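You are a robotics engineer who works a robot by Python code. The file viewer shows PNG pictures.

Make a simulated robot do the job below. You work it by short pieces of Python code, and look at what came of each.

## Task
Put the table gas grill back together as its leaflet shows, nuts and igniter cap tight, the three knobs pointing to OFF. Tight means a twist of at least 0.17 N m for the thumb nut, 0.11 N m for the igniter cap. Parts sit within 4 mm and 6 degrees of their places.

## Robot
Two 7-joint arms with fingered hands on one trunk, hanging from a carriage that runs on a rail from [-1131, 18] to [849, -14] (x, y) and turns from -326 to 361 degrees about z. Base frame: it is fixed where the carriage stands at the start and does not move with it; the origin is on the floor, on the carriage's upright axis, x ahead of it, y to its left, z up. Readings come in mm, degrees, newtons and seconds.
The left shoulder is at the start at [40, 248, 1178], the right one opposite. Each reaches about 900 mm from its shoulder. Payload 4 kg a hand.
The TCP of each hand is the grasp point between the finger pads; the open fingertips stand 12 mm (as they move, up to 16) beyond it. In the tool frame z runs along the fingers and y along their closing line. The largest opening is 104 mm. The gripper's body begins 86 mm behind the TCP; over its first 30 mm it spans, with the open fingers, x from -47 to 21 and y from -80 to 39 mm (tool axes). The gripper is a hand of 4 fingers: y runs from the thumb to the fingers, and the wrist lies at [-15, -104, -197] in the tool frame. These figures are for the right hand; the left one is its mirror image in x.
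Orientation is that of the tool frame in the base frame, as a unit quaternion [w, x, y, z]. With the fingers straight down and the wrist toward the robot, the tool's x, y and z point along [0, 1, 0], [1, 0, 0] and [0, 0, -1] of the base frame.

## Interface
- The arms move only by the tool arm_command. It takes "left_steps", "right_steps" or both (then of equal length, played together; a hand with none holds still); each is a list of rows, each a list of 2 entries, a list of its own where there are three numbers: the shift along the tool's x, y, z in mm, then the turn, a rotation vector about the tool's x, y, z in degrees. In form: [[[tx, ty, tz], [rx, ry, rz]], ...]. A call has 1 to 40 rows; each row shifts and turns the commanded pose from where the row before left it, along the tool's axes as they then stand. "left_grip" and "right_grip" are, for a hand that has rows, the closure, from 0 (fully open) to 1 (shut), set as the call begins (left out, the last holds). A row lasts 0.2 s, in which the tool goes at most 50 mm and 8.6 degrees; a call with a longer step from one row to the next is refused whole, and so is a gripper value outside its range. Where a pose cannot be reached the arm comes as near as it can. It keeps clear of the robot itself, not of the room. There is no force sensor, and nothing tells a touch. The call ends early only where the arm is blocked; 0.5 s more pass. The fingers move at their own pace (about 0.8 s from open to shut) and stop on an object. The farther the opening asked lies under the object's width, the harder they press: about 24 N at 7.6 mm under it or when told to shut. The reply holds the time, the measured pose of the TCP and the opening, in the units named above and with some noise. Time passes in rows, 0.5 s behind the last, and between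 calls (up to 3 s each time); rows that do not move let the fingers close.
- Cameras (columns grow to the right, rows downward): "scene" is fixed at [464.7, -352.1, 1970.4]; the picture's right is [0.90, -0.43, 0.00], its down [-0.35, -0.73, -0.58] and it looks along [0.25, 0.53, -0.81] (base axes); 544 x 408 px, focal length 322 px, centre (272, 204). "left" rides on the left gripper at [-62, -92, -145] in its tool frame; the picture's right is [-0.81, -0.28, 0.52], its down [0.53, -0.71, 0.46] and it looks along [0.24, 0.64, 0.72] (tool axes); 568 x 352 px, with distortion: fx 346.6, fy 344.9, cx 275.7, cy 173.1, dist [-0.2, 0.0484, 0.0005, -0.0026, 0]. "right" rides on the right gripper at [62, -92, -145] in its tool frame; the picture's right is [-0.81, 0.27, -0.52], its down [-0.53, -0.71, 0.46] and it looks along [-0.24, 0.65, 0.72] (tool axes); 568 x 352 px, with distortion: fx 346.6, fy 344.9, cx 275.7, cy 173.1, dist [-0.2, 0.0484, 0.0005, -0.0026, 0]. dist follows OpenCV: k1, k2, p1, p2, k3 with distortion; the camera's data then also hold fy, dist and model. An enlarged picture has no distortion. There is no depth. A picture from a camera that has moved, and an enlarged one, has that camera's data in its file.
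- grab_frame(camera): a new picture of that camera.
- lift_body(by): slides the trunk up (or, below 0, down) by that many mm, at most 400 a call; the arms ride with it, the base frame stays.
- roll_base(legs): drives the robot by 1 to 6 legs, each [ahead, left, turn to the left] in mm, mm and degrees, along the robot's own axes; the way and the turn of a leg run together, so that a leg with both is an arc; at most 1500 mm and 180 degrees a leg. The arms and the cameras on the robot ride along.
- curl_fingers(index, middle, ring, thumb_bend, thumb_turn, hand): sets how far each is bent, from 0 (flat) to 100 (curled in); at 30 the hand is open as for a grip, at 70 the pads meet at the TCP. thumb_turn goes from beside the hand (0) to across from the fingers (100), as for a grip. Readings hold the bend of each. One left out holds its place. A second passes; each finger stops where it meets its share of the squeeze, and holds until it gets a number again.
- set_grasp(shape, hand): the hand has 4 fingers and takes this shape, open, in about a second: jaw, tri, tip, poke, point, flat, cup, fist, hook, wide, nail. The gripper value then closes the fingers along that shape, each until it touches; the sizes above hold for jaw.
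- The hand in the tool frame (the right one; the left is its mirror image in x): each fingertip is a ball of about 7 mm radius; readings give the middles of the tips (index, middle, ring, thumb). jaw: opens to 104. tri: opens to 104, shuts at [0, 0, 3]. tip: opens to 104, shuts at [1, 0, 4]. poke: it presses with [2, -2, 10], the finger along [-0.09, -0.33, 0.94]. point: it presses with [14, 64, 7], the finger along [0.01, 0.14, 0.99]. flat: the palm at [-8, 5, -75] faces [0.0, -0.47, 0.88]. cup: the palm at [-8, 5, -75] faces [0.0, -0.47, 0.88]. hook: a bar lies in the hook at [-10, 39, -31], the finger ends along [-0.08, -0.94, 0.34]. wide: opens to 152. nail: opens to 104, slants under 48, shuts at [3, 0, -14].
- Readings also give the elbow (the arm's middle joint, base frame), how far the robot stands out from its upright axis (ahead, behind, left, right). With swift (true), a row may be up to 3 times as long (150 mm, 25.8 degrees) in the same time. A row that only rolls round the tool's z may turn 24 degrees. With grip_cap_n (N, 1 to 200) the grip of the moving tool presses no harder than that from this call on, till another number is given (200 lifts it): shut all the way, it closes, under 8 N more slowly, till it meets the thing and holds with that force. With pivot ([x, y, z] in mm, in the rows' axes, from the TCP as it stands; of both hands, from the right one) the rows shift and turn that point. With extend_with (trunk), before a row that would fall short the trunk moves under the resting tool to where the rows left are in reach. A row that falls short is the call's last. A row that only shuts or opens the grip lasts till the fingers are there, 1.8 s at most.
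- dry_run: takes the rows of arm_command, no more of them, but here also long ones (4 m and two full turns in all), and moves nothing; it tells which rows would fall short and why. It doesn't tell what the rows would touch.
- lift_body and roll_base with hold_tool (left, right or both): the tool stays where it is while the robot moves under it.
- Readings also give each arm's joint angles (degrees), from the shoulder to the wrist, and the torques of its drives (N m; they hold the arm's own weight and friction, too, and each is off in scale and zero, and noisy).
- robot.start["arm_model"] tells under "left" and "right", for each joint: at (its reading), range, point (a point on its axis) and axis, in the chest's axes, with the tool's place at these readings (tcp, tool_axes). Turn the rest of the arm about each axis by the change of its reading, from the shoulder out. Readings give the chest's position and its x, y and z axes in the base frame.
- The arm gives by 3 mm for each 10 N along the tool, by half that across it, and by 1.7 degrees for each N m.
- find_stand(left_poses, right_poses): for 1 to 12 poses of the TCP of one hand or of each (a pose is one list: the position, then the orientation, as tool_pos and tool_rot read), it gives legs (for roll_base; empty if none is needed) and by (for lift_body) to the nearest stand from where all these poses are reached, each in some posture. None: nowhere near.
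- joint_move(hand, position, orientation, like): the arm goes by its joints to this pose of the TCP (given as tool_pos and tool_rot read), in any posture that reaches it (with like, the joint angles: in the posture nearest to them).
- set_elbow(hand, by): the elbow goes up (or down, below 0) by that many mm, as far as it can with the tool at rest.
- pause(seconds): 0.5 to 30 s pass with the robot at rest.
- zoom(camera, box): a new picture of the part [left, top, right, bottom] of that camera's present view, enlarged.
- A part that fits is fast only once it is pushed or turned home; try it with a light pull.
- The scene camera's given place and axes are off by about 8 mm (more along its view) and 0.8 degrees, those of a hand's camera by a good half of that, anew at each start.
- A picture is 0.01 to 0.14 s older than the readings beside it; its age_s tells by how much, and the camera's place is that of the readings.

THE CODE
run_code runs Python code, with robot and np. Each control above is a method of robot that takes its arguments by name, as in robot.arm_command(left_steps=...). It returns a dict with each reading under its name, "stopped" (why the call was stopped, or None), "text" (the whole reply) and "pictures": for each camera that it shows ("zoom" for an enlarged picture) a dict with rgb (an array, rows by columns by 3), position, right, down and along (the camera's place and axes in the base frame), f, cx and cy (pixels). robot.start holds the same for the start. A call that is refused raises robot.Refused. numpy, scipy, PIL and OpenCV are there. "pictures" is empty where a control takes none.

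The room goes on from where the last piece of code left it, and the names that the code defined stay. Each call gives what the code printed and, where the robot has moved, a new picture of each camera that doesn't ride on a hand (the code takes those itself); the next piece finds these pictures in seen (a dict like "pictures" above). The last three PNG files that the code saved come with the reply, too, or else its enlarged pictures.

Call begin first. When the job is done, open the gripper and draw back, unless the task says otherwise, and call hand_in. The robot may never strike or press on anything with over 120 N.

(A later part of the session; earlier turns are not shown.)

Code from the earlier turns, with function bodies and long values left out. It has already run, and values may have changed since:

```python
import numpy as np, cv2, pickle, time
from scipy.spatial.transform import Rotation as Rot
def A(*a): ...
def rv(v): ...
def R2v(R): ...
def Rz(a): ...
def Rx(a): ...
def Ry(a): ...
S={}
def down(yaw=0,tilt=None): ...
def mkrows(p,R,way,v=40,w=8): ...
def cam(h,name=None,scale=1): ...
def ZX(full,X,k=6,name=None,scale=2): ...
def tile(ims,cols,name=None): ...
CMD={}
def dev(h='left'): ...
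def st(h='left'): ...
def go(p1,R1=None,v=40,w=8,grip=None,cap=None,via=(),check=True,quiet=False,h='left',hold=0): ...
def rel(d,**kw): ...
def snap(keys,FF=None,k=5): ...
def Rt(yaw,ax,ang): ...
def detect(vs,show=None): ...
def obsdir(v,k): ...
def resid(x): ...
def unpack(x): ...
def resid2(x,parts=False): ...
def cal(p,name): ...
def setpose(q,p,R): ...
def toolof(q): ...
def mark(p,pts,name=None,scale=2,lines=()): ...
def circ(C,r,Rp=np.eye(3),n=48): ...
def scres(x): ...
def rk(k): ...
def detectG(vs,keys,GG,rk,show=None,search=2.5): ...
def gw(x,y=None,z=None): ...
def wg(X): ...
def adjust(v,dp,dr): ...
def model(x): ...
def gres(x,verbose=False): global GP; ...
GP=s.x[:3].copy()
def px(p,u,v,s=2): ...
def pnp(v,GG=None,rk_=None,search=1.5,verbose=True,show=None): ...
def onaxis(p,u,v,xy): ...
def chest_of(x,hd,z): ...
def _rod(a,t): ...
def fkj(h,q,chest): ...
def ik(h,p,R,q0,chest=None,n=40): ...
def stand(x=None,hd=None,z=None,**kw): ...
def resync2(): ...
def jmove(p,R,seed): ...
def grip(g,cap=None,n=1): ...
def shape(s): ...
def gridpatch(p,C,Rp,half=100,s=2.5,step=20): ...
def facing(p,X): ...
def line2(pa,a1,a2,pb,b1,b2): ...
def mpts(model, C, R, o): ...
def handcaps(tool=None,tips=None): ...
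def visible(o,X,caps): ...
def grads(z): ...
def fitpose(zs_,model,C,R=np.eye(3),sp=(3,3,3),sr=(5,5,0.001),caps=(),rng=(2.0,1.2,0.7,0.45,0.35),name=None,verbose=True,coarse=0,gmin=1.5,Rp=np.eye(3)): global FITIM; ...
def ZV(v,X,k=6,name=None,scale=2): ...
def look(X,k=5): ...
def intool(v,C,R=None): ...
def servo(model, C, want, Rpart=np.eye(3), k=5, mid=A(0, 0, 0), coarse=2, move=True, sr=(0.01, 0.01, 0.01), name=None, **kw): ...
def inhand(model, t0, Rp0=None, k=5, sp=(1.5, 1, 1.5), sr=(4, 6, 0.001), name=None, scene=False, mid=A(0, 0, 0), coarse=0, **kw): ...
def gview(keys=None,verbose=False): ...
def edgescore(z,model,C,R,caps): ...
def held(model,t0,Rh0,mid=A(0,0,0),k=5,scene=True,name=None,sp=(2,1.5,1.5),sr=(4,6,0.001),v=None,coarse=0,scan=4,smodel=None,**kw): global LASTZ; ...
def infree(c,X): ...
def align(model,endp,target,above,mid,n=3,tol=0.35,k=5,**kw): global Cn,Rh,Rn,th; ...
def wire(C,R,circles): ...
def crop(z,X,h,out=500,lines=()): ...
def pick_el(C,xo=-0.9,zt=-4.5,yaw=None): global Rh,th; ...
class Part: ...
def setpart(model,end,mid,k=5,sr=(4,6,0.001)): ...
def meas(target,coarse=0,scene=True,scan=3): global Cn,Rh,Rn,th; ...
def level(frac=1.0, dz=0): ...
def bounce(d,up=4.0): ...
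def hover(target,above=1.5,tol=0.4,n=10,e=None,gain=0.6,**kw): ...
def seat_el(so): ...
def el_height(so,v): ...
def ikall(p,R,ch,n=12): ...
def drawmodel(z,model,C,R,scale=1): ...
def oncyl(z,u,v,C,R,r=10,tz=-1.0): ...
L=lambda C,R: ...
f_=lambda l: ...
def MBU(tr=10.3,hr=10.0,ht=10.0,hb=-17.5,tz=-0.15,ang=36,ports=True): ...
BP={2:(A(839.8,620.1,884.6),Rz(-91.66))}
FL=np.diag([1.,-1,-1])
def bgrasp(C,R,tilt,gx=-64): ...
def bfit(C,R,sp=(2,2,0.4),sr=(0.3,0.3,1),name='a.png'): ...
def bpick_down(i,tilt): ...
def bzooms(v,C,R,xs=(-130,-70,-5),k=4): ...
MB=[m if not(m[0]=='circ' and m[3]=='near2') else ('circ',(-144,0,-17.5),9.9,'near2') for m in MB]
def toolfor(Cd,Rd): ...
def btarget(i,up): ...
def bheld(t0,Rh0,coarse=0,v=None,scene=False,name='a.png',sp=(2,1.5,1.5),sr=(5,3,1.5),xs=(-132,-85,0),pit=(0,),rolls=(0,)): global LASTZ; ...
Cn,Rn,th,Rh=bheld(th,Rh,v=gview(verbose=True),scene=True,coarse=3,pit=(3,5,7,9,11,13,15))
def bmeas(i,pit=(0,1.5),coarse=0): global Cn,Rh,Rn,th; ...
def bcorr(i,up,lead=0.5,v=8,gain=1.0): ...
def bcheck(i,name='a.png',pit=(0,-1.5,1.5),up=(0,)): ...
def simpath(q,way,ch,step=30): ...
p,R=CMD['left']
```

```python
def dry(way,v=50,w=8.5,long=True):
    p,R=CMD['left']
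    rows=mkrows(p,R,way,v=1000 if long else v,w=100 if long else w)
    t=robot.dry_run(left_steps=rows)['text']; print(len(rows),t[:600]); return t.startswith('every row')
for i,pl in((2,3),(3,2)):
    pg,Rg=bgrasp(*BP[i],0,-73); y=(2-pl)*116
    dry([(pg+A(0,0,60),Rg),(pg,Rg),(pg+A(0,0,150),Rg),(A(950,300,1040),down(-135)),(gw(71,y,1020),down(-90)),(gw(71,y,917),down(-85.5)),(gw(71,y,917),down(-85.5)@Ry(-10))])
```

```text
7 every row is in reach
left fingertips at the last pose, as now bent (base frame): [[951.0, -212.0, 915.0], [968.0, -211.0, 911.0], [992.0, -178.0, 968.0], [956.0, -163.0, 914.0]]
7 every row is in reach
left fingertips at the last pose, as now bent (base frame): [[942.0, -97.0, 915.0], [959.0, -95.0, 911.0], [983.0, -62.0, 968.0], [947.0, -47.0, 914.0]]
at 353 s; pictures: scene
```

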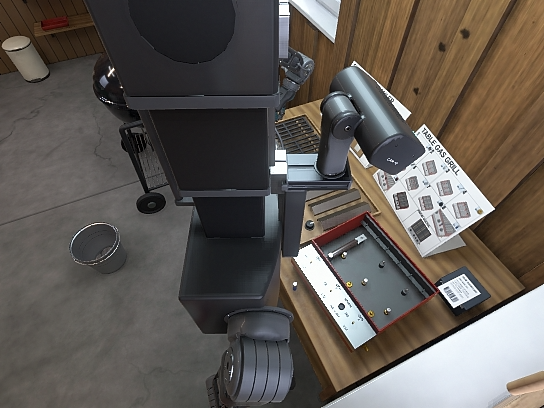

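```python
GX=-73
def bgrasp(C,R,tilt,gx=GX,zin=1.8):
    Rt=R@FL@Rx(tilt); return C+R@A(gx,0,-0.15)-Rt@A(0.3,-0.6,zin),Rt
def bapproach(i,tilt):
    global th,Rh,Cn,Rn
    pg,Rg=bgrasp(*BP[i],tilt)
    go(pg+A(0,0,25),Rg,via=[(pg+A(0,0,90),Rg)],hold=3)
    for it in range(4):
        v={'full':cam('left'),'z':{}}
        if it==0: th,Rh=intool(v,*BP[i])
        else: th,Rh=intool(v,Cn,Rn)
        Cn,Rn,th,Rh=bheld(th,Rh,v=v,coarse=3,sr=(0.5,0.5,1.5))
        g=th+Rh@A(GX,0,-0.15); print('   tube point in tool',g)
        if it>0 and abs(g[2]-1.8)<0.6 and abs(g[1]+0.6)<1.2 and abs(g[0]-0.3)<1.5: break
        pg2,Rg2=bgrasp(Cn,Rn,tilt); p,Rt=toolof(v['full']); d=pg2-p
        p0,R0=CMD['left']; R1=Rg2@Rt.T@R0 if it==0 else R0
        go(p0+d,R1,via=[(p0+d*A(1,1,0.2),R1)] if it==0 else [],v=7,hold=1,check=False,quiet=True)
    st()
bapproach(2,-6)
```

```text
pos [842.7 690.4 911.5] yaw 178.6 tilt 5.7 dev [ 1.2 -3.   0.2] [ 0.2 -0.3  0.2] open 34.0 q [15, 98, -92, 64, -56, 71, -27] elb [818, 498, 1365]
 burner yaw,pitch,roll [-91.86  -0.41   0.57] | grip pt in tool [ 7.03 -2.12 27.74] rel [-0.4  -0.56  6.33] score 5.45 t 355.8
   tube point in tool [-1.96 -2.2  27.98]
 burner yaw,pitch,roll [-91.84  -0.45   0.22] | grip pt in tool [10.53 -0.96  1.39] rel [0.25 0.02 5.83] score 4.68 t 357.1
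   tube point in tool [ 1.53 -0.93  1.54]
pos [842.4 694.7 885.2] yaw 177.9 tilt 5.6 dev [ 1.9 -1.1  0.1] [ 0.1 -0.1 -0.1] open 34.0 q [14, 93, -93, 59, -54, 70, -30] elb [823, 498, 1341]
at 357 s; pictures: scene, a.png
```

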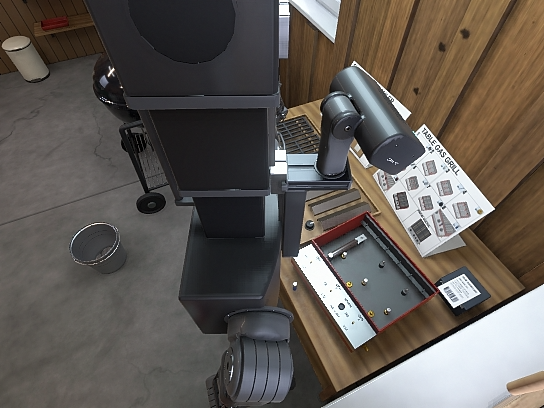

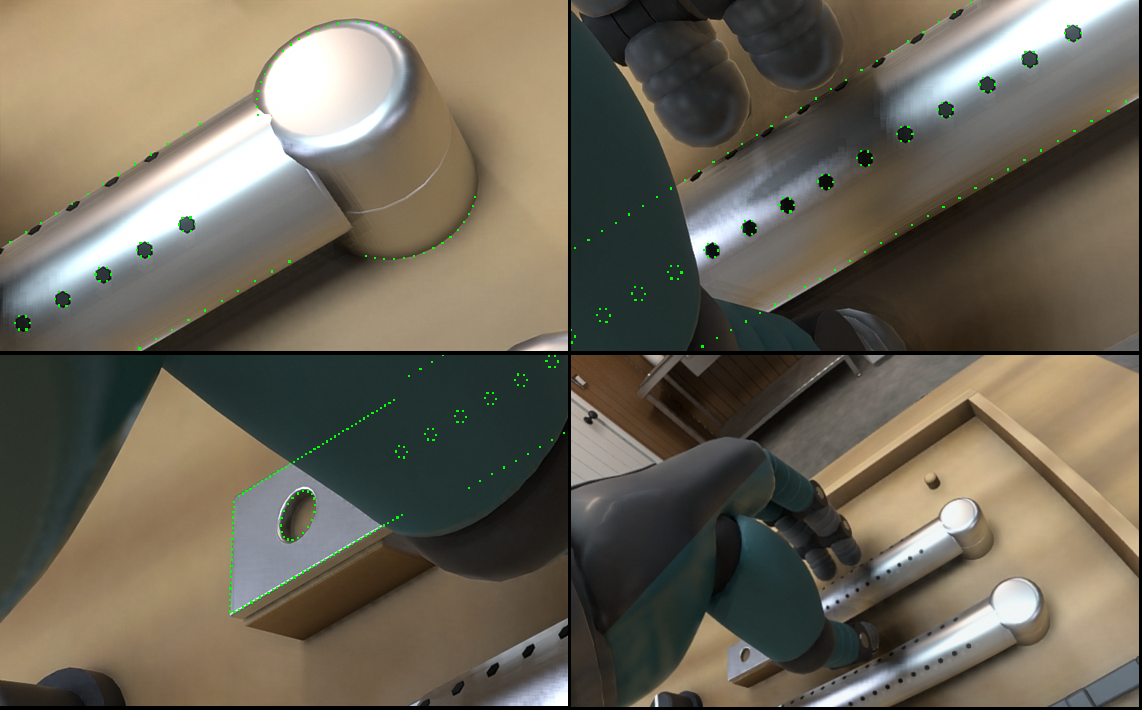

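```python
def bclose():
    global th,Rh,Cn,Rn
    grip(0.77); grip(1.0,cap=6,n=1); grip(1.0,cap=18,n=1)
    Cn,Rn,th,Rh=bheld(th,Rh,coarse=2,name='b.png'); print('   tube point in tool',th+Rh@A(GX,0,-0.15))
    p,R=CMD['left']; go(p+A(0,0,60),R,via=[(p+A(0,0,18),R,6)],v=20,check=False,quiet=True,hold=1)
    Cn,Rn,th,Rh=bheld(th,Rh,coarse=2,pit=(0,2)); print('   tube point in tool',th+Rh@A(GX,0,-0.15))
d=CMD['left'][1]@A(1.8,0,0); rel(d,check=False,quiet=True); th=th-A(1.8,0,0)
bclose()
```

```text
open 23.1 tips [[-7.4, 16.6, 3.9], [8.7, 17.4, 3.0], [24.8, -6.7, -57.5], [-0.9, -14.8, 2.6]] bend [63.0, 63.0, 97.0, 62.0, 100.0]
open 18.4 tips [[-9.2, 15.7, 4.4], [9.5, 15.6, 4.2], [24.8, -5.3, -63.0], [0.0, -15.2, 3.5]] bend [63.0, 63.0, 100.0, 63.0, 100.0]
open 17.8 tips [[-7.9, 15.0, 3.5], [7.3, 15.2, 3.0], [24.9, -5.0, -65.6], [-0.5, -15.3, 2.0]] bend [64.0, 64.0, 100.0, 64.0, 100.0]
 burner yaw,pitch,roll [-92.3   -0.6   -0.96] | grip pt in tool [9.67 0.83 0.44] rel [-0.24 -0.15  4.54] score 4.73 t 361.0
   tube point in tool [0.67 0.78 0.62]
  scores [np.float64(4.85), np.float64(4.86)]
 burner yaw,pitch,roll [-92.46  -1.66  -1.16] | grip pt in tool [9.69 1.   0.39] rel [-0.49 -1.19  4.36] score 4.86 t 362.8
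   tube point in tool [0.69 0.91 0.73]
at 363 s; pictures: scene, b.png, a.png
```

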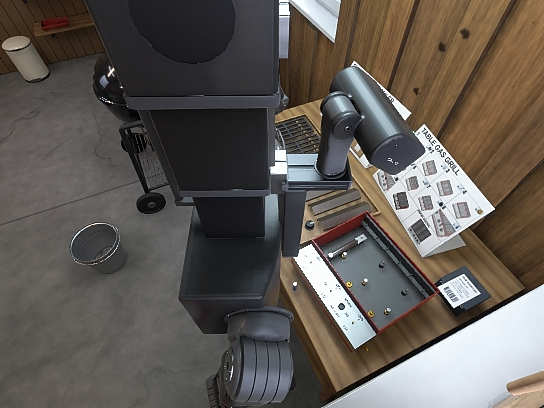

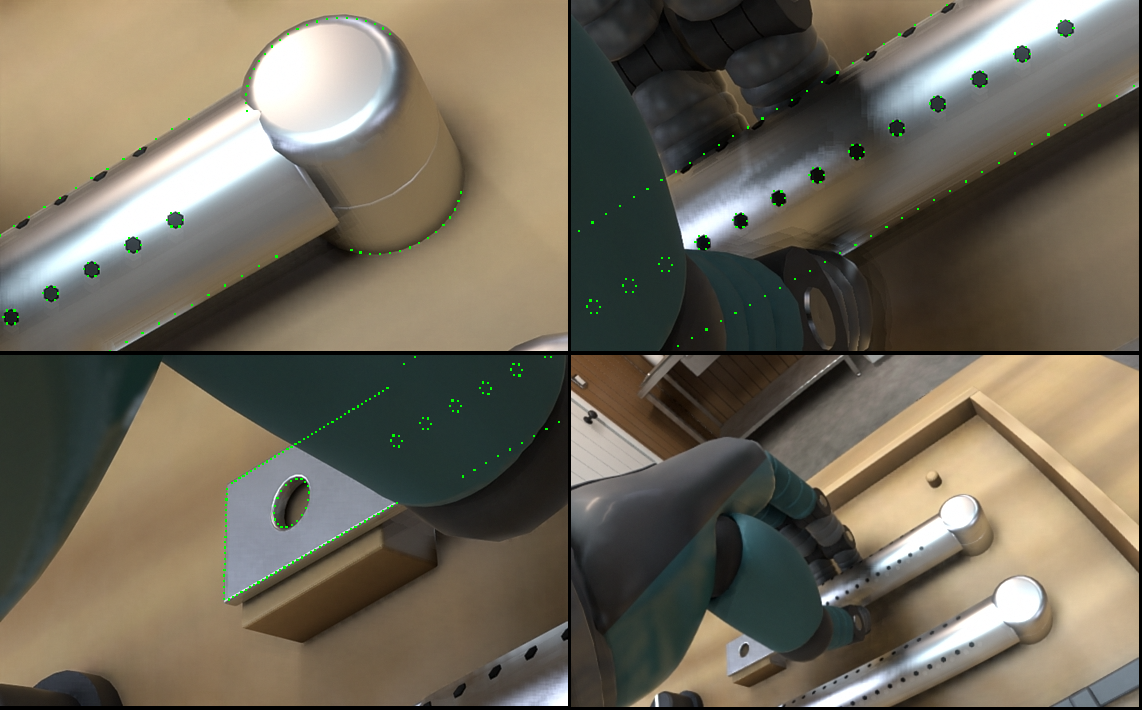

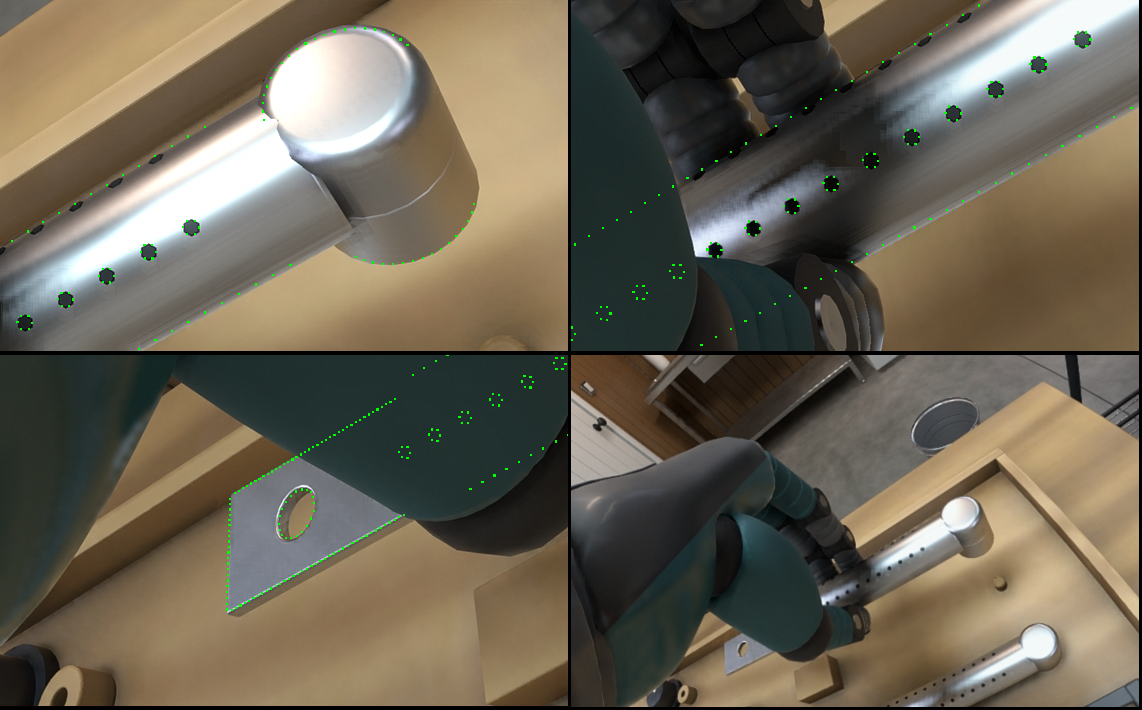

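```python
ZB=917.7
def btarget(i,up): return gw(144.1,(2-i)*116,ZB+up),Rz(GP[2])
def bmeas(i,pit=(0,1.5),coarse=0):
    global Cn,Rn,th,Rh
    Cn,Rn,th,Rh=bheld(th,Rh,v=gview(),scene=True,pit=pit,coarse=coarse)
    y=(2-i)*116; a=wg(Cn)-A(144.1,y,ZB); b=wg(Cn+Rn@A(-144,0,-17.5))-A(0.1,y,ZB-17.5); print('   tab err',a,'head err',b); return a,b
def bcarry(i):
    p0,R0=CMD['left']; p,R=toolfor(*btarget(i,50)); Rm=R0@rv(R2v(R0.T@R)*0.55)
    go(p,R,via=[(p0+A(0,0,80),R0),(A(950,300,1045),Rm),(A(p[0],p[1],1035),R)],v=42,hold=2,check=False)
REFS=['st2','nz2','k2','k3','ign']
bcarry(3)
a,b=bmeas(3,pit=(0,2,4,6,8),coarse=2)
bcorr(3,21,v=12,lead=0.3); a,b=bmeas(3)
```

```text
pos [ 956.  -186.5  965.5] yaw -85.0 tilt 4.4 dev [-1.7  0.3 -2.7] [ 0.1 -0.3  0. ] open 16.8 q [18, 23, -39, 111, -139, 69, 165] elb [834, 252, 1066]
  scores [np.float64(4.63), np.float64(4.64), np.float64(4.04), np.float64(2.58), np.float64(2.45)]
 burner yaw,pitch,roll [ 4.78 -0.6   0.11] | grip pt in tool [ 9.21  0.38 -0.27] rel [-0.21 -1.49  4.43] score 4.64 t 368.7
   tab err [-2.33  1.47 48.91] head err [-2.13  0.73 47.41]
  scores [np.float64(4.61), np.float64(4.61)]
 burner yaw,pitch,roll [3.98 0.59 0.47] | grip pt in tool [ 9.12  0.07 -0.69] rel [-0.35 -1.37  4.62] score 4.61 t 369.6
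   tab err [ 1.81 -1.27 21.33] head err [ 1.64  0.11 22.83]
at 370 s; pictures: scene, a.png
```

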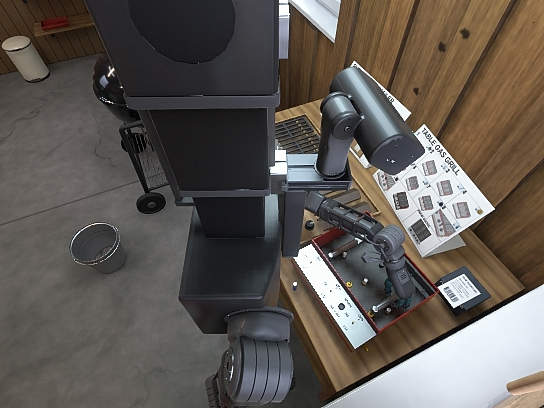

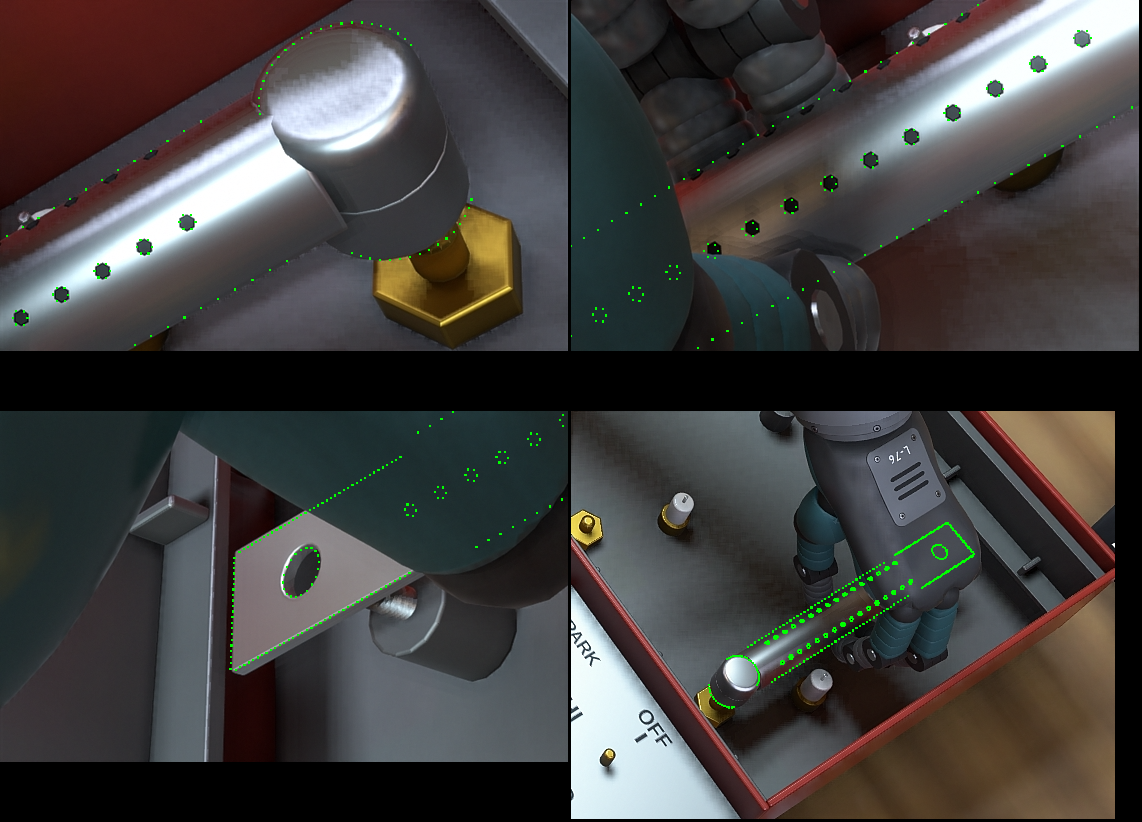

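```python
def bplace(i):
    global a,b
    for it in range(6):
        if it>0 and max(np.linalg.norm(a[:2]),np.linalg.norm(b[:2]))<0.8: break
        bcorr(i,17,lead=0,gain=0.75); a,b=bmeas(i,pit=(0,))
    rel((-(a[0]+b[0])/4,-(a[1]+b[1])/4,-(a[2]-9)),v=3,check=False,hold=1); a,b=bmeas(i,pit=(0,-2,2),coarse=1)
    if max(a[2],b[2])<11.3:
        rel((0,0,-(a[2]+b[2])/2-1),v=3,check=False,hold=1); a,b=bmeas(i,pit=(0,-2,2),coarse=1)
bplace(3)
```

```text
burner yaw,pitch,roll [ 4.77 -1.    0.21] | grip pt in tool [9.04 0.58 0.08] rel [-0.22 -2.73  5.  ] score 4.67 t 370.3
   tab err [ 0.28  0.57 19.18] head err [ 0.61 -0.12 16.67]
pos [ 957.6 -188.6  925.9] yaw -85.2 tilt 5.2 dev [-0.9 -1.1  0. ] [-0.1  0.1 -0.3] open 16.3 q [15, 22, -39, 106, -138, 64, 161] elb [823, 254, 1062]
  scores [np.float64(4.64), np.float64(3.92), np.float64(4.64)]
 burner yaw,pitch,roll [ 4.58 -0.71  0.14] | grip pt in tool [ 8.92  0.27 -0.47] rel [-0.35 -2.47  4.94] score 4.64 t 371.4
   tab err [-0.76 -0.27  8.76] head err [-0.53 -0.51  6.98]
pos [ 958.7 -188.   918.2] yaw -85.1 tilt 5.2 dev [ 0.2 -0.5  1.2] [-0.1  0.1 -0.2] open 16.3 q [15, 22, -39, 105, -138, 62, 161] elb [825, 250, 1060]
  scores [np.float64(4.65), np.float64(4.26), np.float64(3.79)]
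 burner yaw,pitch,roll [4.49 0.05 0.33] | grip pt in tool [ 8.82  0.14 -0.84] rel [-0.4  -1.74  5.18] score 4.65 t 372.3
   tab err [-0.53 -0.31  0.98] head err [-0.54 -0.24  1.11]
at 372 s; pictures: scene, a.png
```

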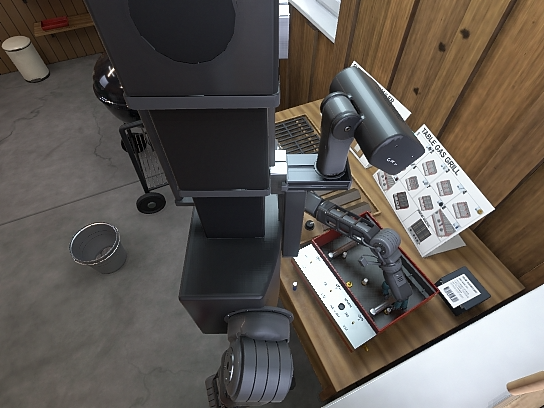

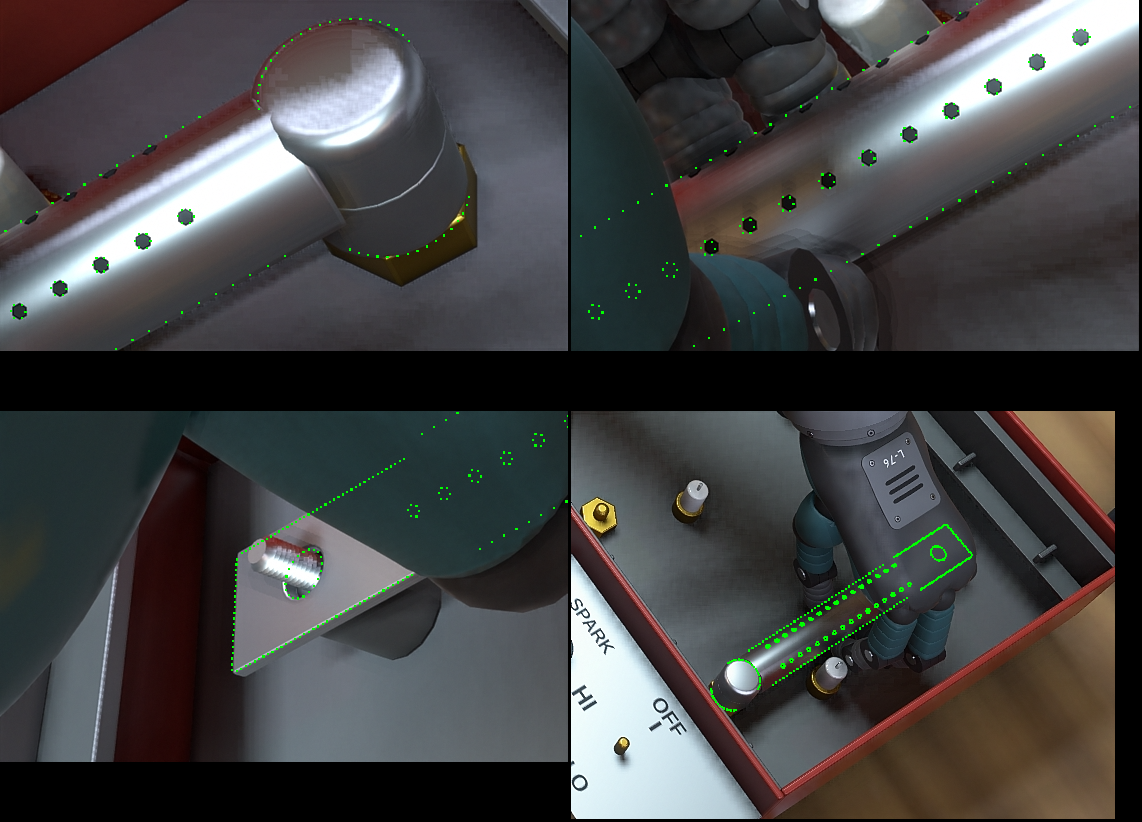

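```python
def brelease(i):
    rel((0,0,-2.5),v=1.5,check=False,hold=1); bmeas(i,pit=(0,))
    rel((0,0,2.5),v=3,check=False,quiet=True)
    grip(0.73,n=2); R=CMD['left'][1]
    rel(R@A(1.5,0,-3),check=False,quiet=True); rel((0,0,30),v=8,check=False,quiet=True)
    go(gw(60,(2-i)*116+10,1010),down(-88),hold=3,via=[(A(*CMD['left'][0][:2],1010),None)]); bcheck(i,name='c.png')
brelease(3)
grip(0.68)
go(A(950,300,1045),down(-135),quiet=True,via=[(gw(60,0,1045),down(-95))]); go(A(900,600,1030),down(-175),quiet=True)
bapproach(3,0)
```

```text
pos [ 958.9 -188.   917.8] yaw -85.1 tilt 5.2 dev [ 0.4 -0.5  3.3] [-0.1  0.1 -0.2] open 16.3 q [15, 22, -39, 105, -138, 62, 161] elb [820, 252, 1059]
 burner yaw,pitch,roll [ 4.7  -0.13  0.06] | grip pt in tool [ 8.84  0.47 -0.86] rel [-0.21 -1.93  4.92] score 4.61 t 373.0
   tab err [-0.44  0.07  1.05] head err [-0.4  -0.47  0.72]
open 28.8 tips [[-9.0, 20.6, 3.5], [8.9, 20.9, 3.3], [25.0, -7.1, -55.4], [-0.3, -20.9, 2.5]] bend [59.0, 59.0, 96.0, 58.0, 100.0]
pos [ 945.3 -179.6 1008.8] yaw -88.1 tilt 0.2 dev [-1.3 -1.  -1.2] [ 0.  -0.2 -0.1] open 29.1 q [23, 22, -40, 116, -137, 79, 168] elb [856, 235, 1077]
pnp [ 0.53 -0.33 -0.01 -0.01 -0.02  0.02] {'k3': 0.25}
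score 11.03 [ 4.61 -0.13  0.44] tab err [0.07 0.13 1.38] head err [ 0.11 -0.08  1.07]
open 33.5 tips [[-8.5, 23.9, 4.6], [8.4, 23.5, 4.4], [25.0, -7.1, -55.4], [0.3, -24.7, 3.1]] bend [57.0, 57.0, 95.0, 57.0, 100.0]
Traceback (most recent call last):
  File "code89", line 10, in <module>
    go(A(950,300,1045),down(-135),quiet=True,via=[(gw(60,0,1045),down(-95))]); go(A(900,600,1030),down(-175),quiet=True)
                                                                               ~~^^^^^^^^^^^^^^^^^^^^^^^^^^^^^^^^^^^^^^^
RuntimeError: dry run: left hand would fall short: row 5, 6, 7, 8 (row 5: joint 1, 6 at its end (1 is at the shoulder); short by 29.0 mm and 4.0 degrees; another posture of the arm reaches the last pose; with extend_with the robot looks for a place from which the rows are in reach)
left fingertips at the last pose, as now bent (base frame): [[876.0, 607.0, 1027.0], [877.0, 590.0, 1027.0], [909.0, 576.0, 1087.0], [925.0, 602.0, 1028.0]]
at 382 s; pictures: scene, a.png, c.png
```

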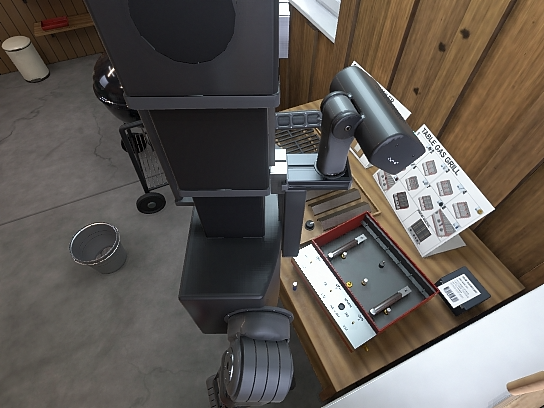

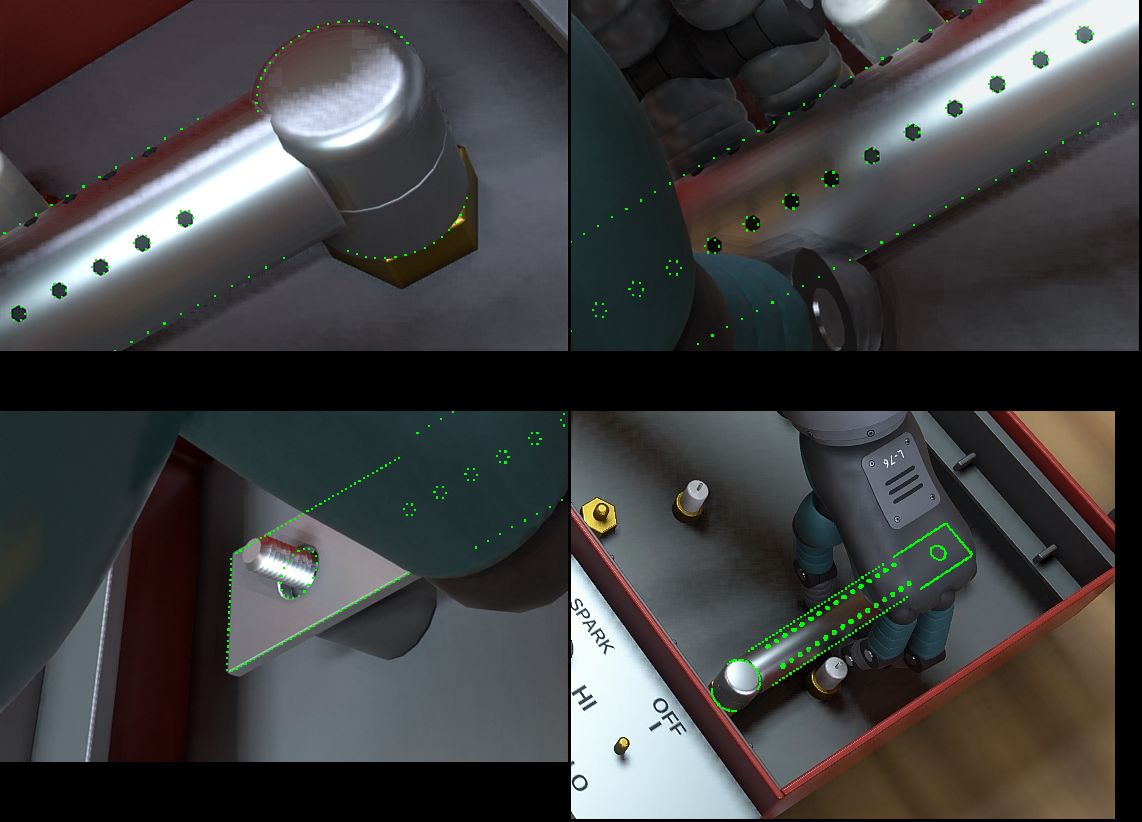

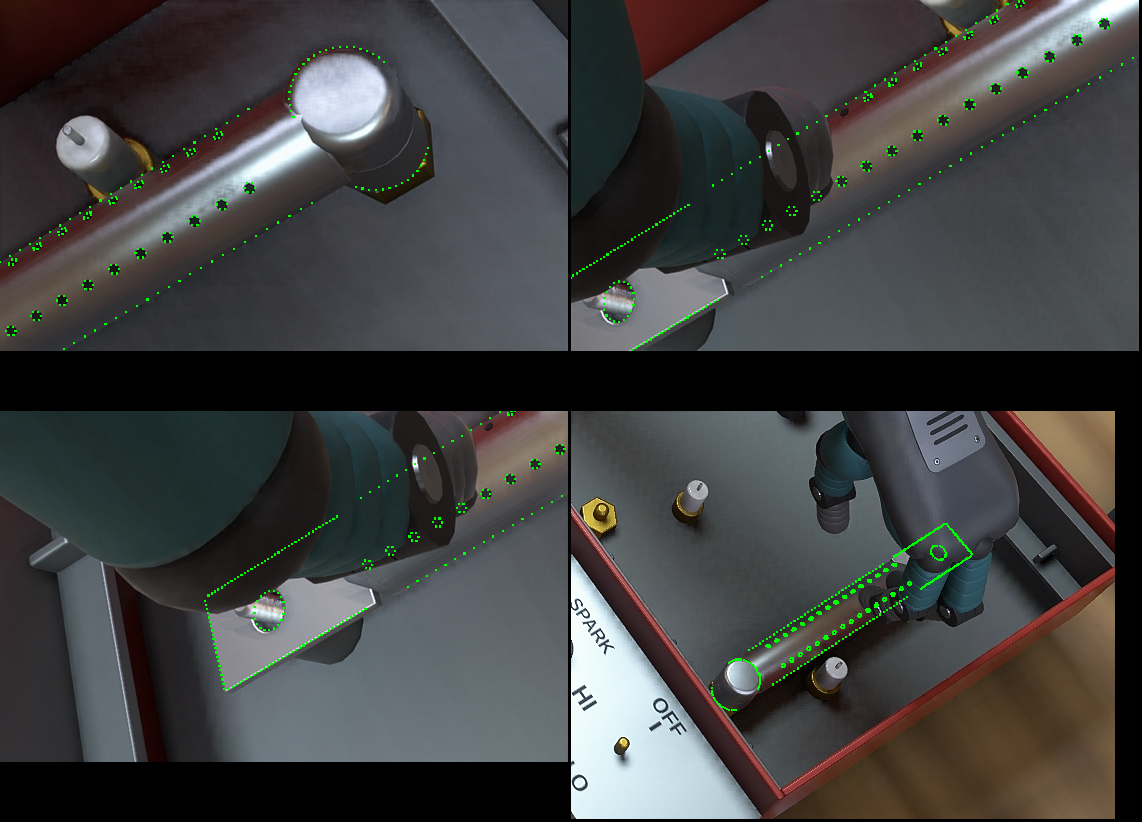

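```python
st()
go(A(950,300,1120),down(-135),quiet=True)
jmove(A(900,560,1130),down(-165),A(20,131,-72,98,-47,87,-3))
pg,Rg=bgrasp(*BP[3],0); y=0
dry([(pg+A(0,0,60),Rg),(pg,Rg),(pg+A(0,0,150),Rg),(A(950,300,1040),down(-135)),(gw(71,y,1020),down(-90)),(gw(71,y,917),down(-85.5))])
bapproach(3,0)
```

```text
pos [ 949.5  299.7 1044.5] yaw -135.0 tilt 0.0 dev [-0.5 -0.3 -0.5] [ 0.  0. -0.] open 33.4 q [-45, 55, 44, 118, -77, 106, 79] elb [709, 496, 1216]
ik [ 21. 131. -72.  98. -48.  87.  -2.] 0.0 16
pos [ 899.7  560.6 1129.4] yaw -165.2 tilt 0.0 dev [-0.3  0.6 -0.6] [ 0.   0.  -0.2] open 33.4 q [19, 132, -72, 98, -47, 87, -3] elb [744, 462, 1538]
6 every row is in reach
left fingertips at the last pose, as now bent (base frame): [[942.0, -97.0, 913.0], [959.0, -95.0, 913.0], [974.0, -63.0, 973.0], [947.0, -47.0, 914.0]]
pos [892.2 693.2 909.7] yaw 178.4 tilt 0.2 dev [ 1.2  0.9 -1.3] [-0.1  0.   0.1] open 33.4 q [15, 96, -87, 60, -55, 71, -29] elb [819, 498, 1357]
 burner yaw,pitch,roll [-91.71  -0.41   0.55] | grip pt in tool [ 9.39  0.44 26.45] rel [-0.13 -0.27  0.53] score 5.66 t 389.7
   tube point in tool [ 0.39  0.42 26.65]
 burner yaw,pitch,roll [-91.71  -0.46   0.65] | grip pt in tool [10.56 -2.24  2.19] rel [-0.12 -0.07  0.24] score 5.18 t 391.0
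   tube point in tool [ 1.56 -2.26  2.35]
 burner yaw,pitch,roll [-91.7   -0.44   0.65] | grip pt in tool [ 8.85 -0.69  2.17] rel [-0.08 -0.06  0.27] score 5.08 t 391.4
   tube point in tool [-0.15 -0.71  2.33]
pos [893.4 691.8 884.6] yaw 178.4 tilt 0.6 dev [ 1.8  0.9 -1.1] [-0.1  0.1  0.2] open 33.4 q [15, 93, -88, 56, -54, 70, -30] elb [825, 495, 1338]
at 391 s; pictures: scene, a.png
```

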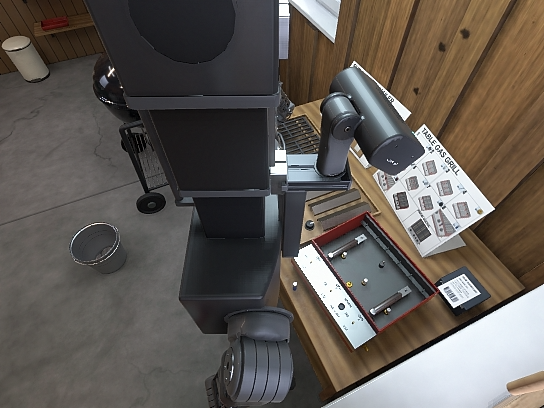

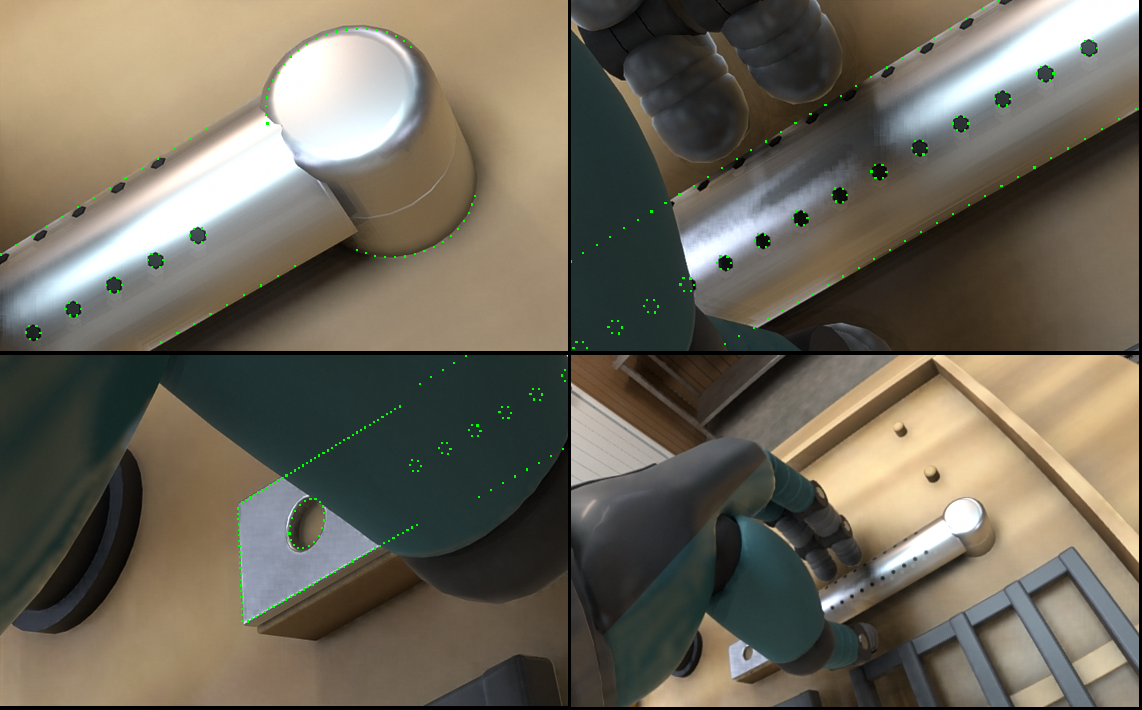

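```python
rel((0,0,-1.0),check=False,quiet=True); th=th-A(0,0,0.6)
bclose()
REFS=['st3','k1','k2','k3','ign']
g=th+Rh@A(GX,0,-0.15)
assert g[2]<3.5
bcarry(2)
a,b=bmeas(2,pit=(0,2,4,6),coarse=2)
bcorr(2,21,v=12,lead=0.2); a,b=bmeas(2)
```

```text
open 24.3 tips [[-9.6, 17.4, 3.7], [7.9, 18.7, 4.2], [25.0, -7.1, -55.4], [0.4, -17.5, 1.2]] bend [61.0, 61.0, 95.0, 61.0, 100.0]
open 14.2 tips [[-9.5, 13.9, 3.8], [8.3, 15.2, 3.5], [24.3, -6.6, -58.6], [0.2, -17.4, 3.2]] bend [64.0, 64.0, 98.0, 64.0, 100.0]
open 14.2 tips [[-9.5, 13.9, 3.8], [9.0, 14.2, 3.5], [24.5, -5.5, -64.0], [0.5, -15.0, 3.3]] bend [65.0, 65.0, 100.0, 64.0, 100.0]
 burner yaw,pitch,roll [-91.24  -0.61   1.7 ] | grip pt in tool [ 8.88 -0.76 -0.15] rel [ 0.33 -0.22  1.31] score 4.99 t 394.9
   tube point in tool [-0.12 -0.71  0.03]
  scores [np.float64(4.3), np.float64(4.89)]
 burner yaw,pitch,roll [-91.21  -2.29   1.74] | grip pt in tool [ 8.97 -0.37  0.17] rel [ 0.4  -1.93  1.21] score 4.89 t 396.7
   tube point in tool [-0.02 -0.31  0.63]
pos [949.3 -73.5 968.8] yaw -86.1 tilt 2.5 dev [-0.2 -1.1  0.6] [-0.2  0.1 -0.2] open 13.2 q [12, 44, -36, 124, -126, 64, 166] elb [842, 363, 1120]
  scores [np.float64(4.19), np.float64(4.16), np.float64(3.94), np.float64(3.77)]
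 burner yaw,pitch,roll [1.66 0.41 1.9 ] | grip pt in tool [ 9.25 -0.78  0.21] rel [-2.26 -1.56  3.32] score 4.19 t 401.9
   tab err [ 0.31 -3.3  49.32] head err [ 0.39  4.35 50.37]
  scores [np.float64(4.79), np.float64(4.79)]
 burner yaw,pitch,roll [ 4.33  0.18 -0.62] | grip pt in tool [ 9.13 -0.17  0.19] rel [-2.59 -1.62  2.49] score 4.79 t 403.2
   tab err [-1.33 -1.39 20.17] head err [-1.39 -1.23 20.63]
at 403 s; pictures: scene, b.png, a.png
```

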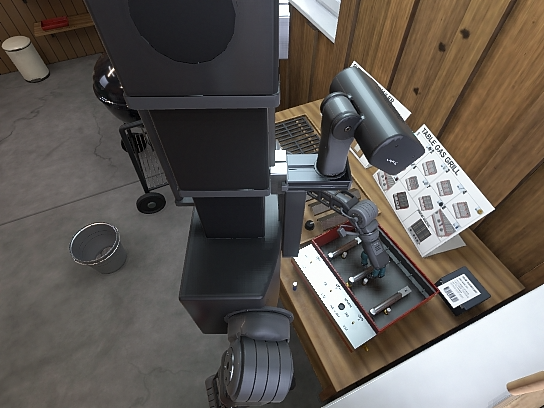

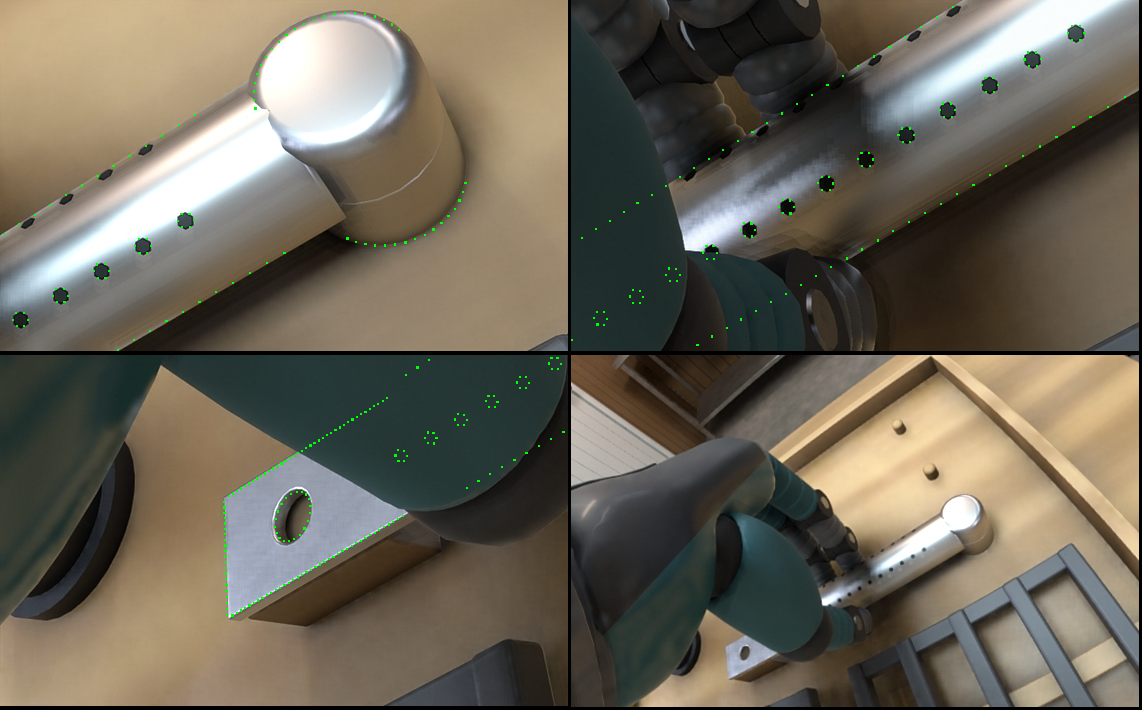

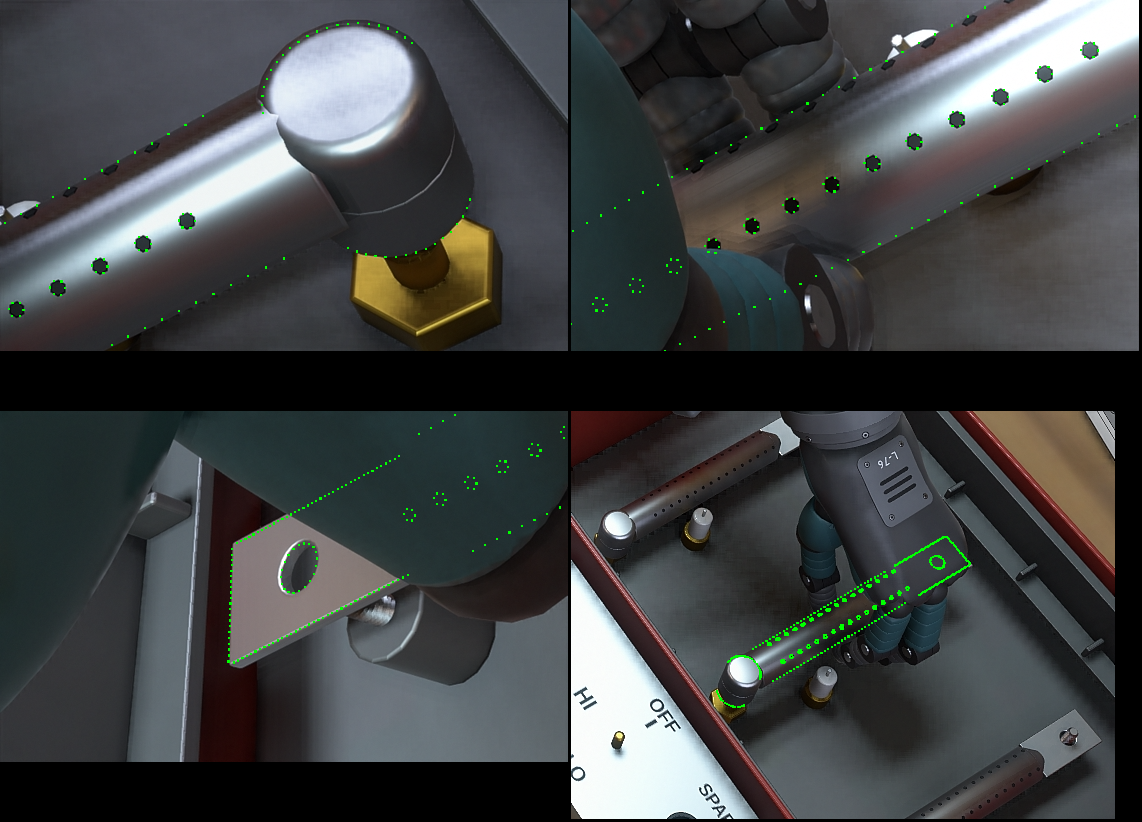

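```python
bplace(2)
if max(a[2],b[2])<2.5: brelease(2)
```

```text
burner yaw,pitch,roll [ 6.45 -0.38 -0.83] | grip pt in tool [ 8.72 -0.54  0.68] rel [-0.56 -1.98  1.82] score 4.82 t 403.7
   tab err [-0.    2.35 17.21] head err [ 0.21 -2.87 16.26]
 burner yaw,pitch,roll [ 4.82 -0.03 -0.45] | grip pt in tool [ 8.47 -0.89  0.12] rel [-0.62 -1.72  1.58] score 4.85 t 404.3
   tab err [ 0.39  1.47 17.81] head err [ 0.41  0.46 17.74]
 burner yaw,pitch,roll [ 4.64  0.7  -0.29] | grip pt in tool [ 8.38 -1.05 -0.2 ] rel [-0.7  -1.56  1.45] score 4.81 t 404.9
   tab err [-1.07  0.51 16.42] head err [-1.28 -0.01 18.19]
 burner yaw,pitch,roll [ 4.23 -0.23 -0.08] | grip pt in tool [ 8.42 -0.95 -0.02] rel [-0.64 -1.66  1.46] score 4.83 t 405.4
   tab err [ 0.42 -0.64 17.39] head err [ 0.49 -0.05 16.82]
pos [949.8 -72.5 925.9] yaw -85.2 tilt 2.1 dev [-0.6 -0.1 -0.9] [-0.1  0.  -0.3] open 12.7 q [5, 40, -32, 119, -130, 62, 161] elb [807, 354, 1094]
  scores [np.float64(4.68), np.float64(4.69), np.float64(4.37)]
 burner yaw,pitch,roll [ 4.17  0.3  -0.05] | grip pt in tool [ 8.24 -1.29 -0.51] rel [-0.67 -1.22  1.49] score 4.69 t 406.5
   tab err [-0.57  0.08  7.37] head err [-0.66  0.82  8.14]
pos [950.5 -71.7 917.5] yaw -85.2 tilt 2.1 dev [ 0.1  0.7 -0.5] [-0.1  0.  -0.3] open 12.7 q [5, 39, -33, 118, -131, 61, 160] elb [807, 354, 1096]
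  scores [np.float64(4.8), np.float64(4.28), np.float64(4.7)]
 burner yaw,pitch,roll [ 4.62 -0.55  0.23] | grip pt in tool [ 8.5  -0.81  0.21] rel [-0.24 -2.01  1.76] score 4.80 t 407.4
   tab err [0.99 1.02 0.4 ] head err [ 1.16  0.71 -0.98]
pos [950.6 -71.8 917.1] yaw -85.2 tilt 2.3 dev [0.2 0.6 1.6] [-0.2  0.1 -0.3] open 13.1 q [5, 39, -33, 118, -131, 61, 160] elb [807, 354, 1096]
 burner yaw,pitch,roll [ 4.63 -0.51  0.3 ] | grip pt in tool [ 8.41 -0.85 -0.13] rel [-0.23 -2.03  1.89] score 4.67 t 408.4
   tab err [1.   1.01 0.29] head err [ 1.16  0.69 -0.98]
open 29.4 tips [[-8.1, 21.1, 4.2], [9.5, 20.9, 4.2], [25.3, -7.5, -55.5], [0.8, -21.6, 3.5]] bend [59.0, 59.0, 96.0, 59.0, 100.0]
pos [ 938.   -64.4 1008.5] yaw -88.3 tilt 0.1 dev [ 0.4 -1.4 -1.5] [ 0.1  0.  -0.3] open 29.4 q [10, 43, -30, 130, -126, 74, 166] elb [836, 362, 1110]
pnp [ 0.12 -0.27  0.19 -0.03 -0.   -0.  ] {'k2': 0.3, 'k3': 0.28, 'ign': 0.04}
score 10.87 [ 4.39 -0.2   1.05] tab err [0.48 0.49 1.2 ] head err [0.54 1.02 0.7 ]
at 413 s; pictures: scene, a.png, c.png
```

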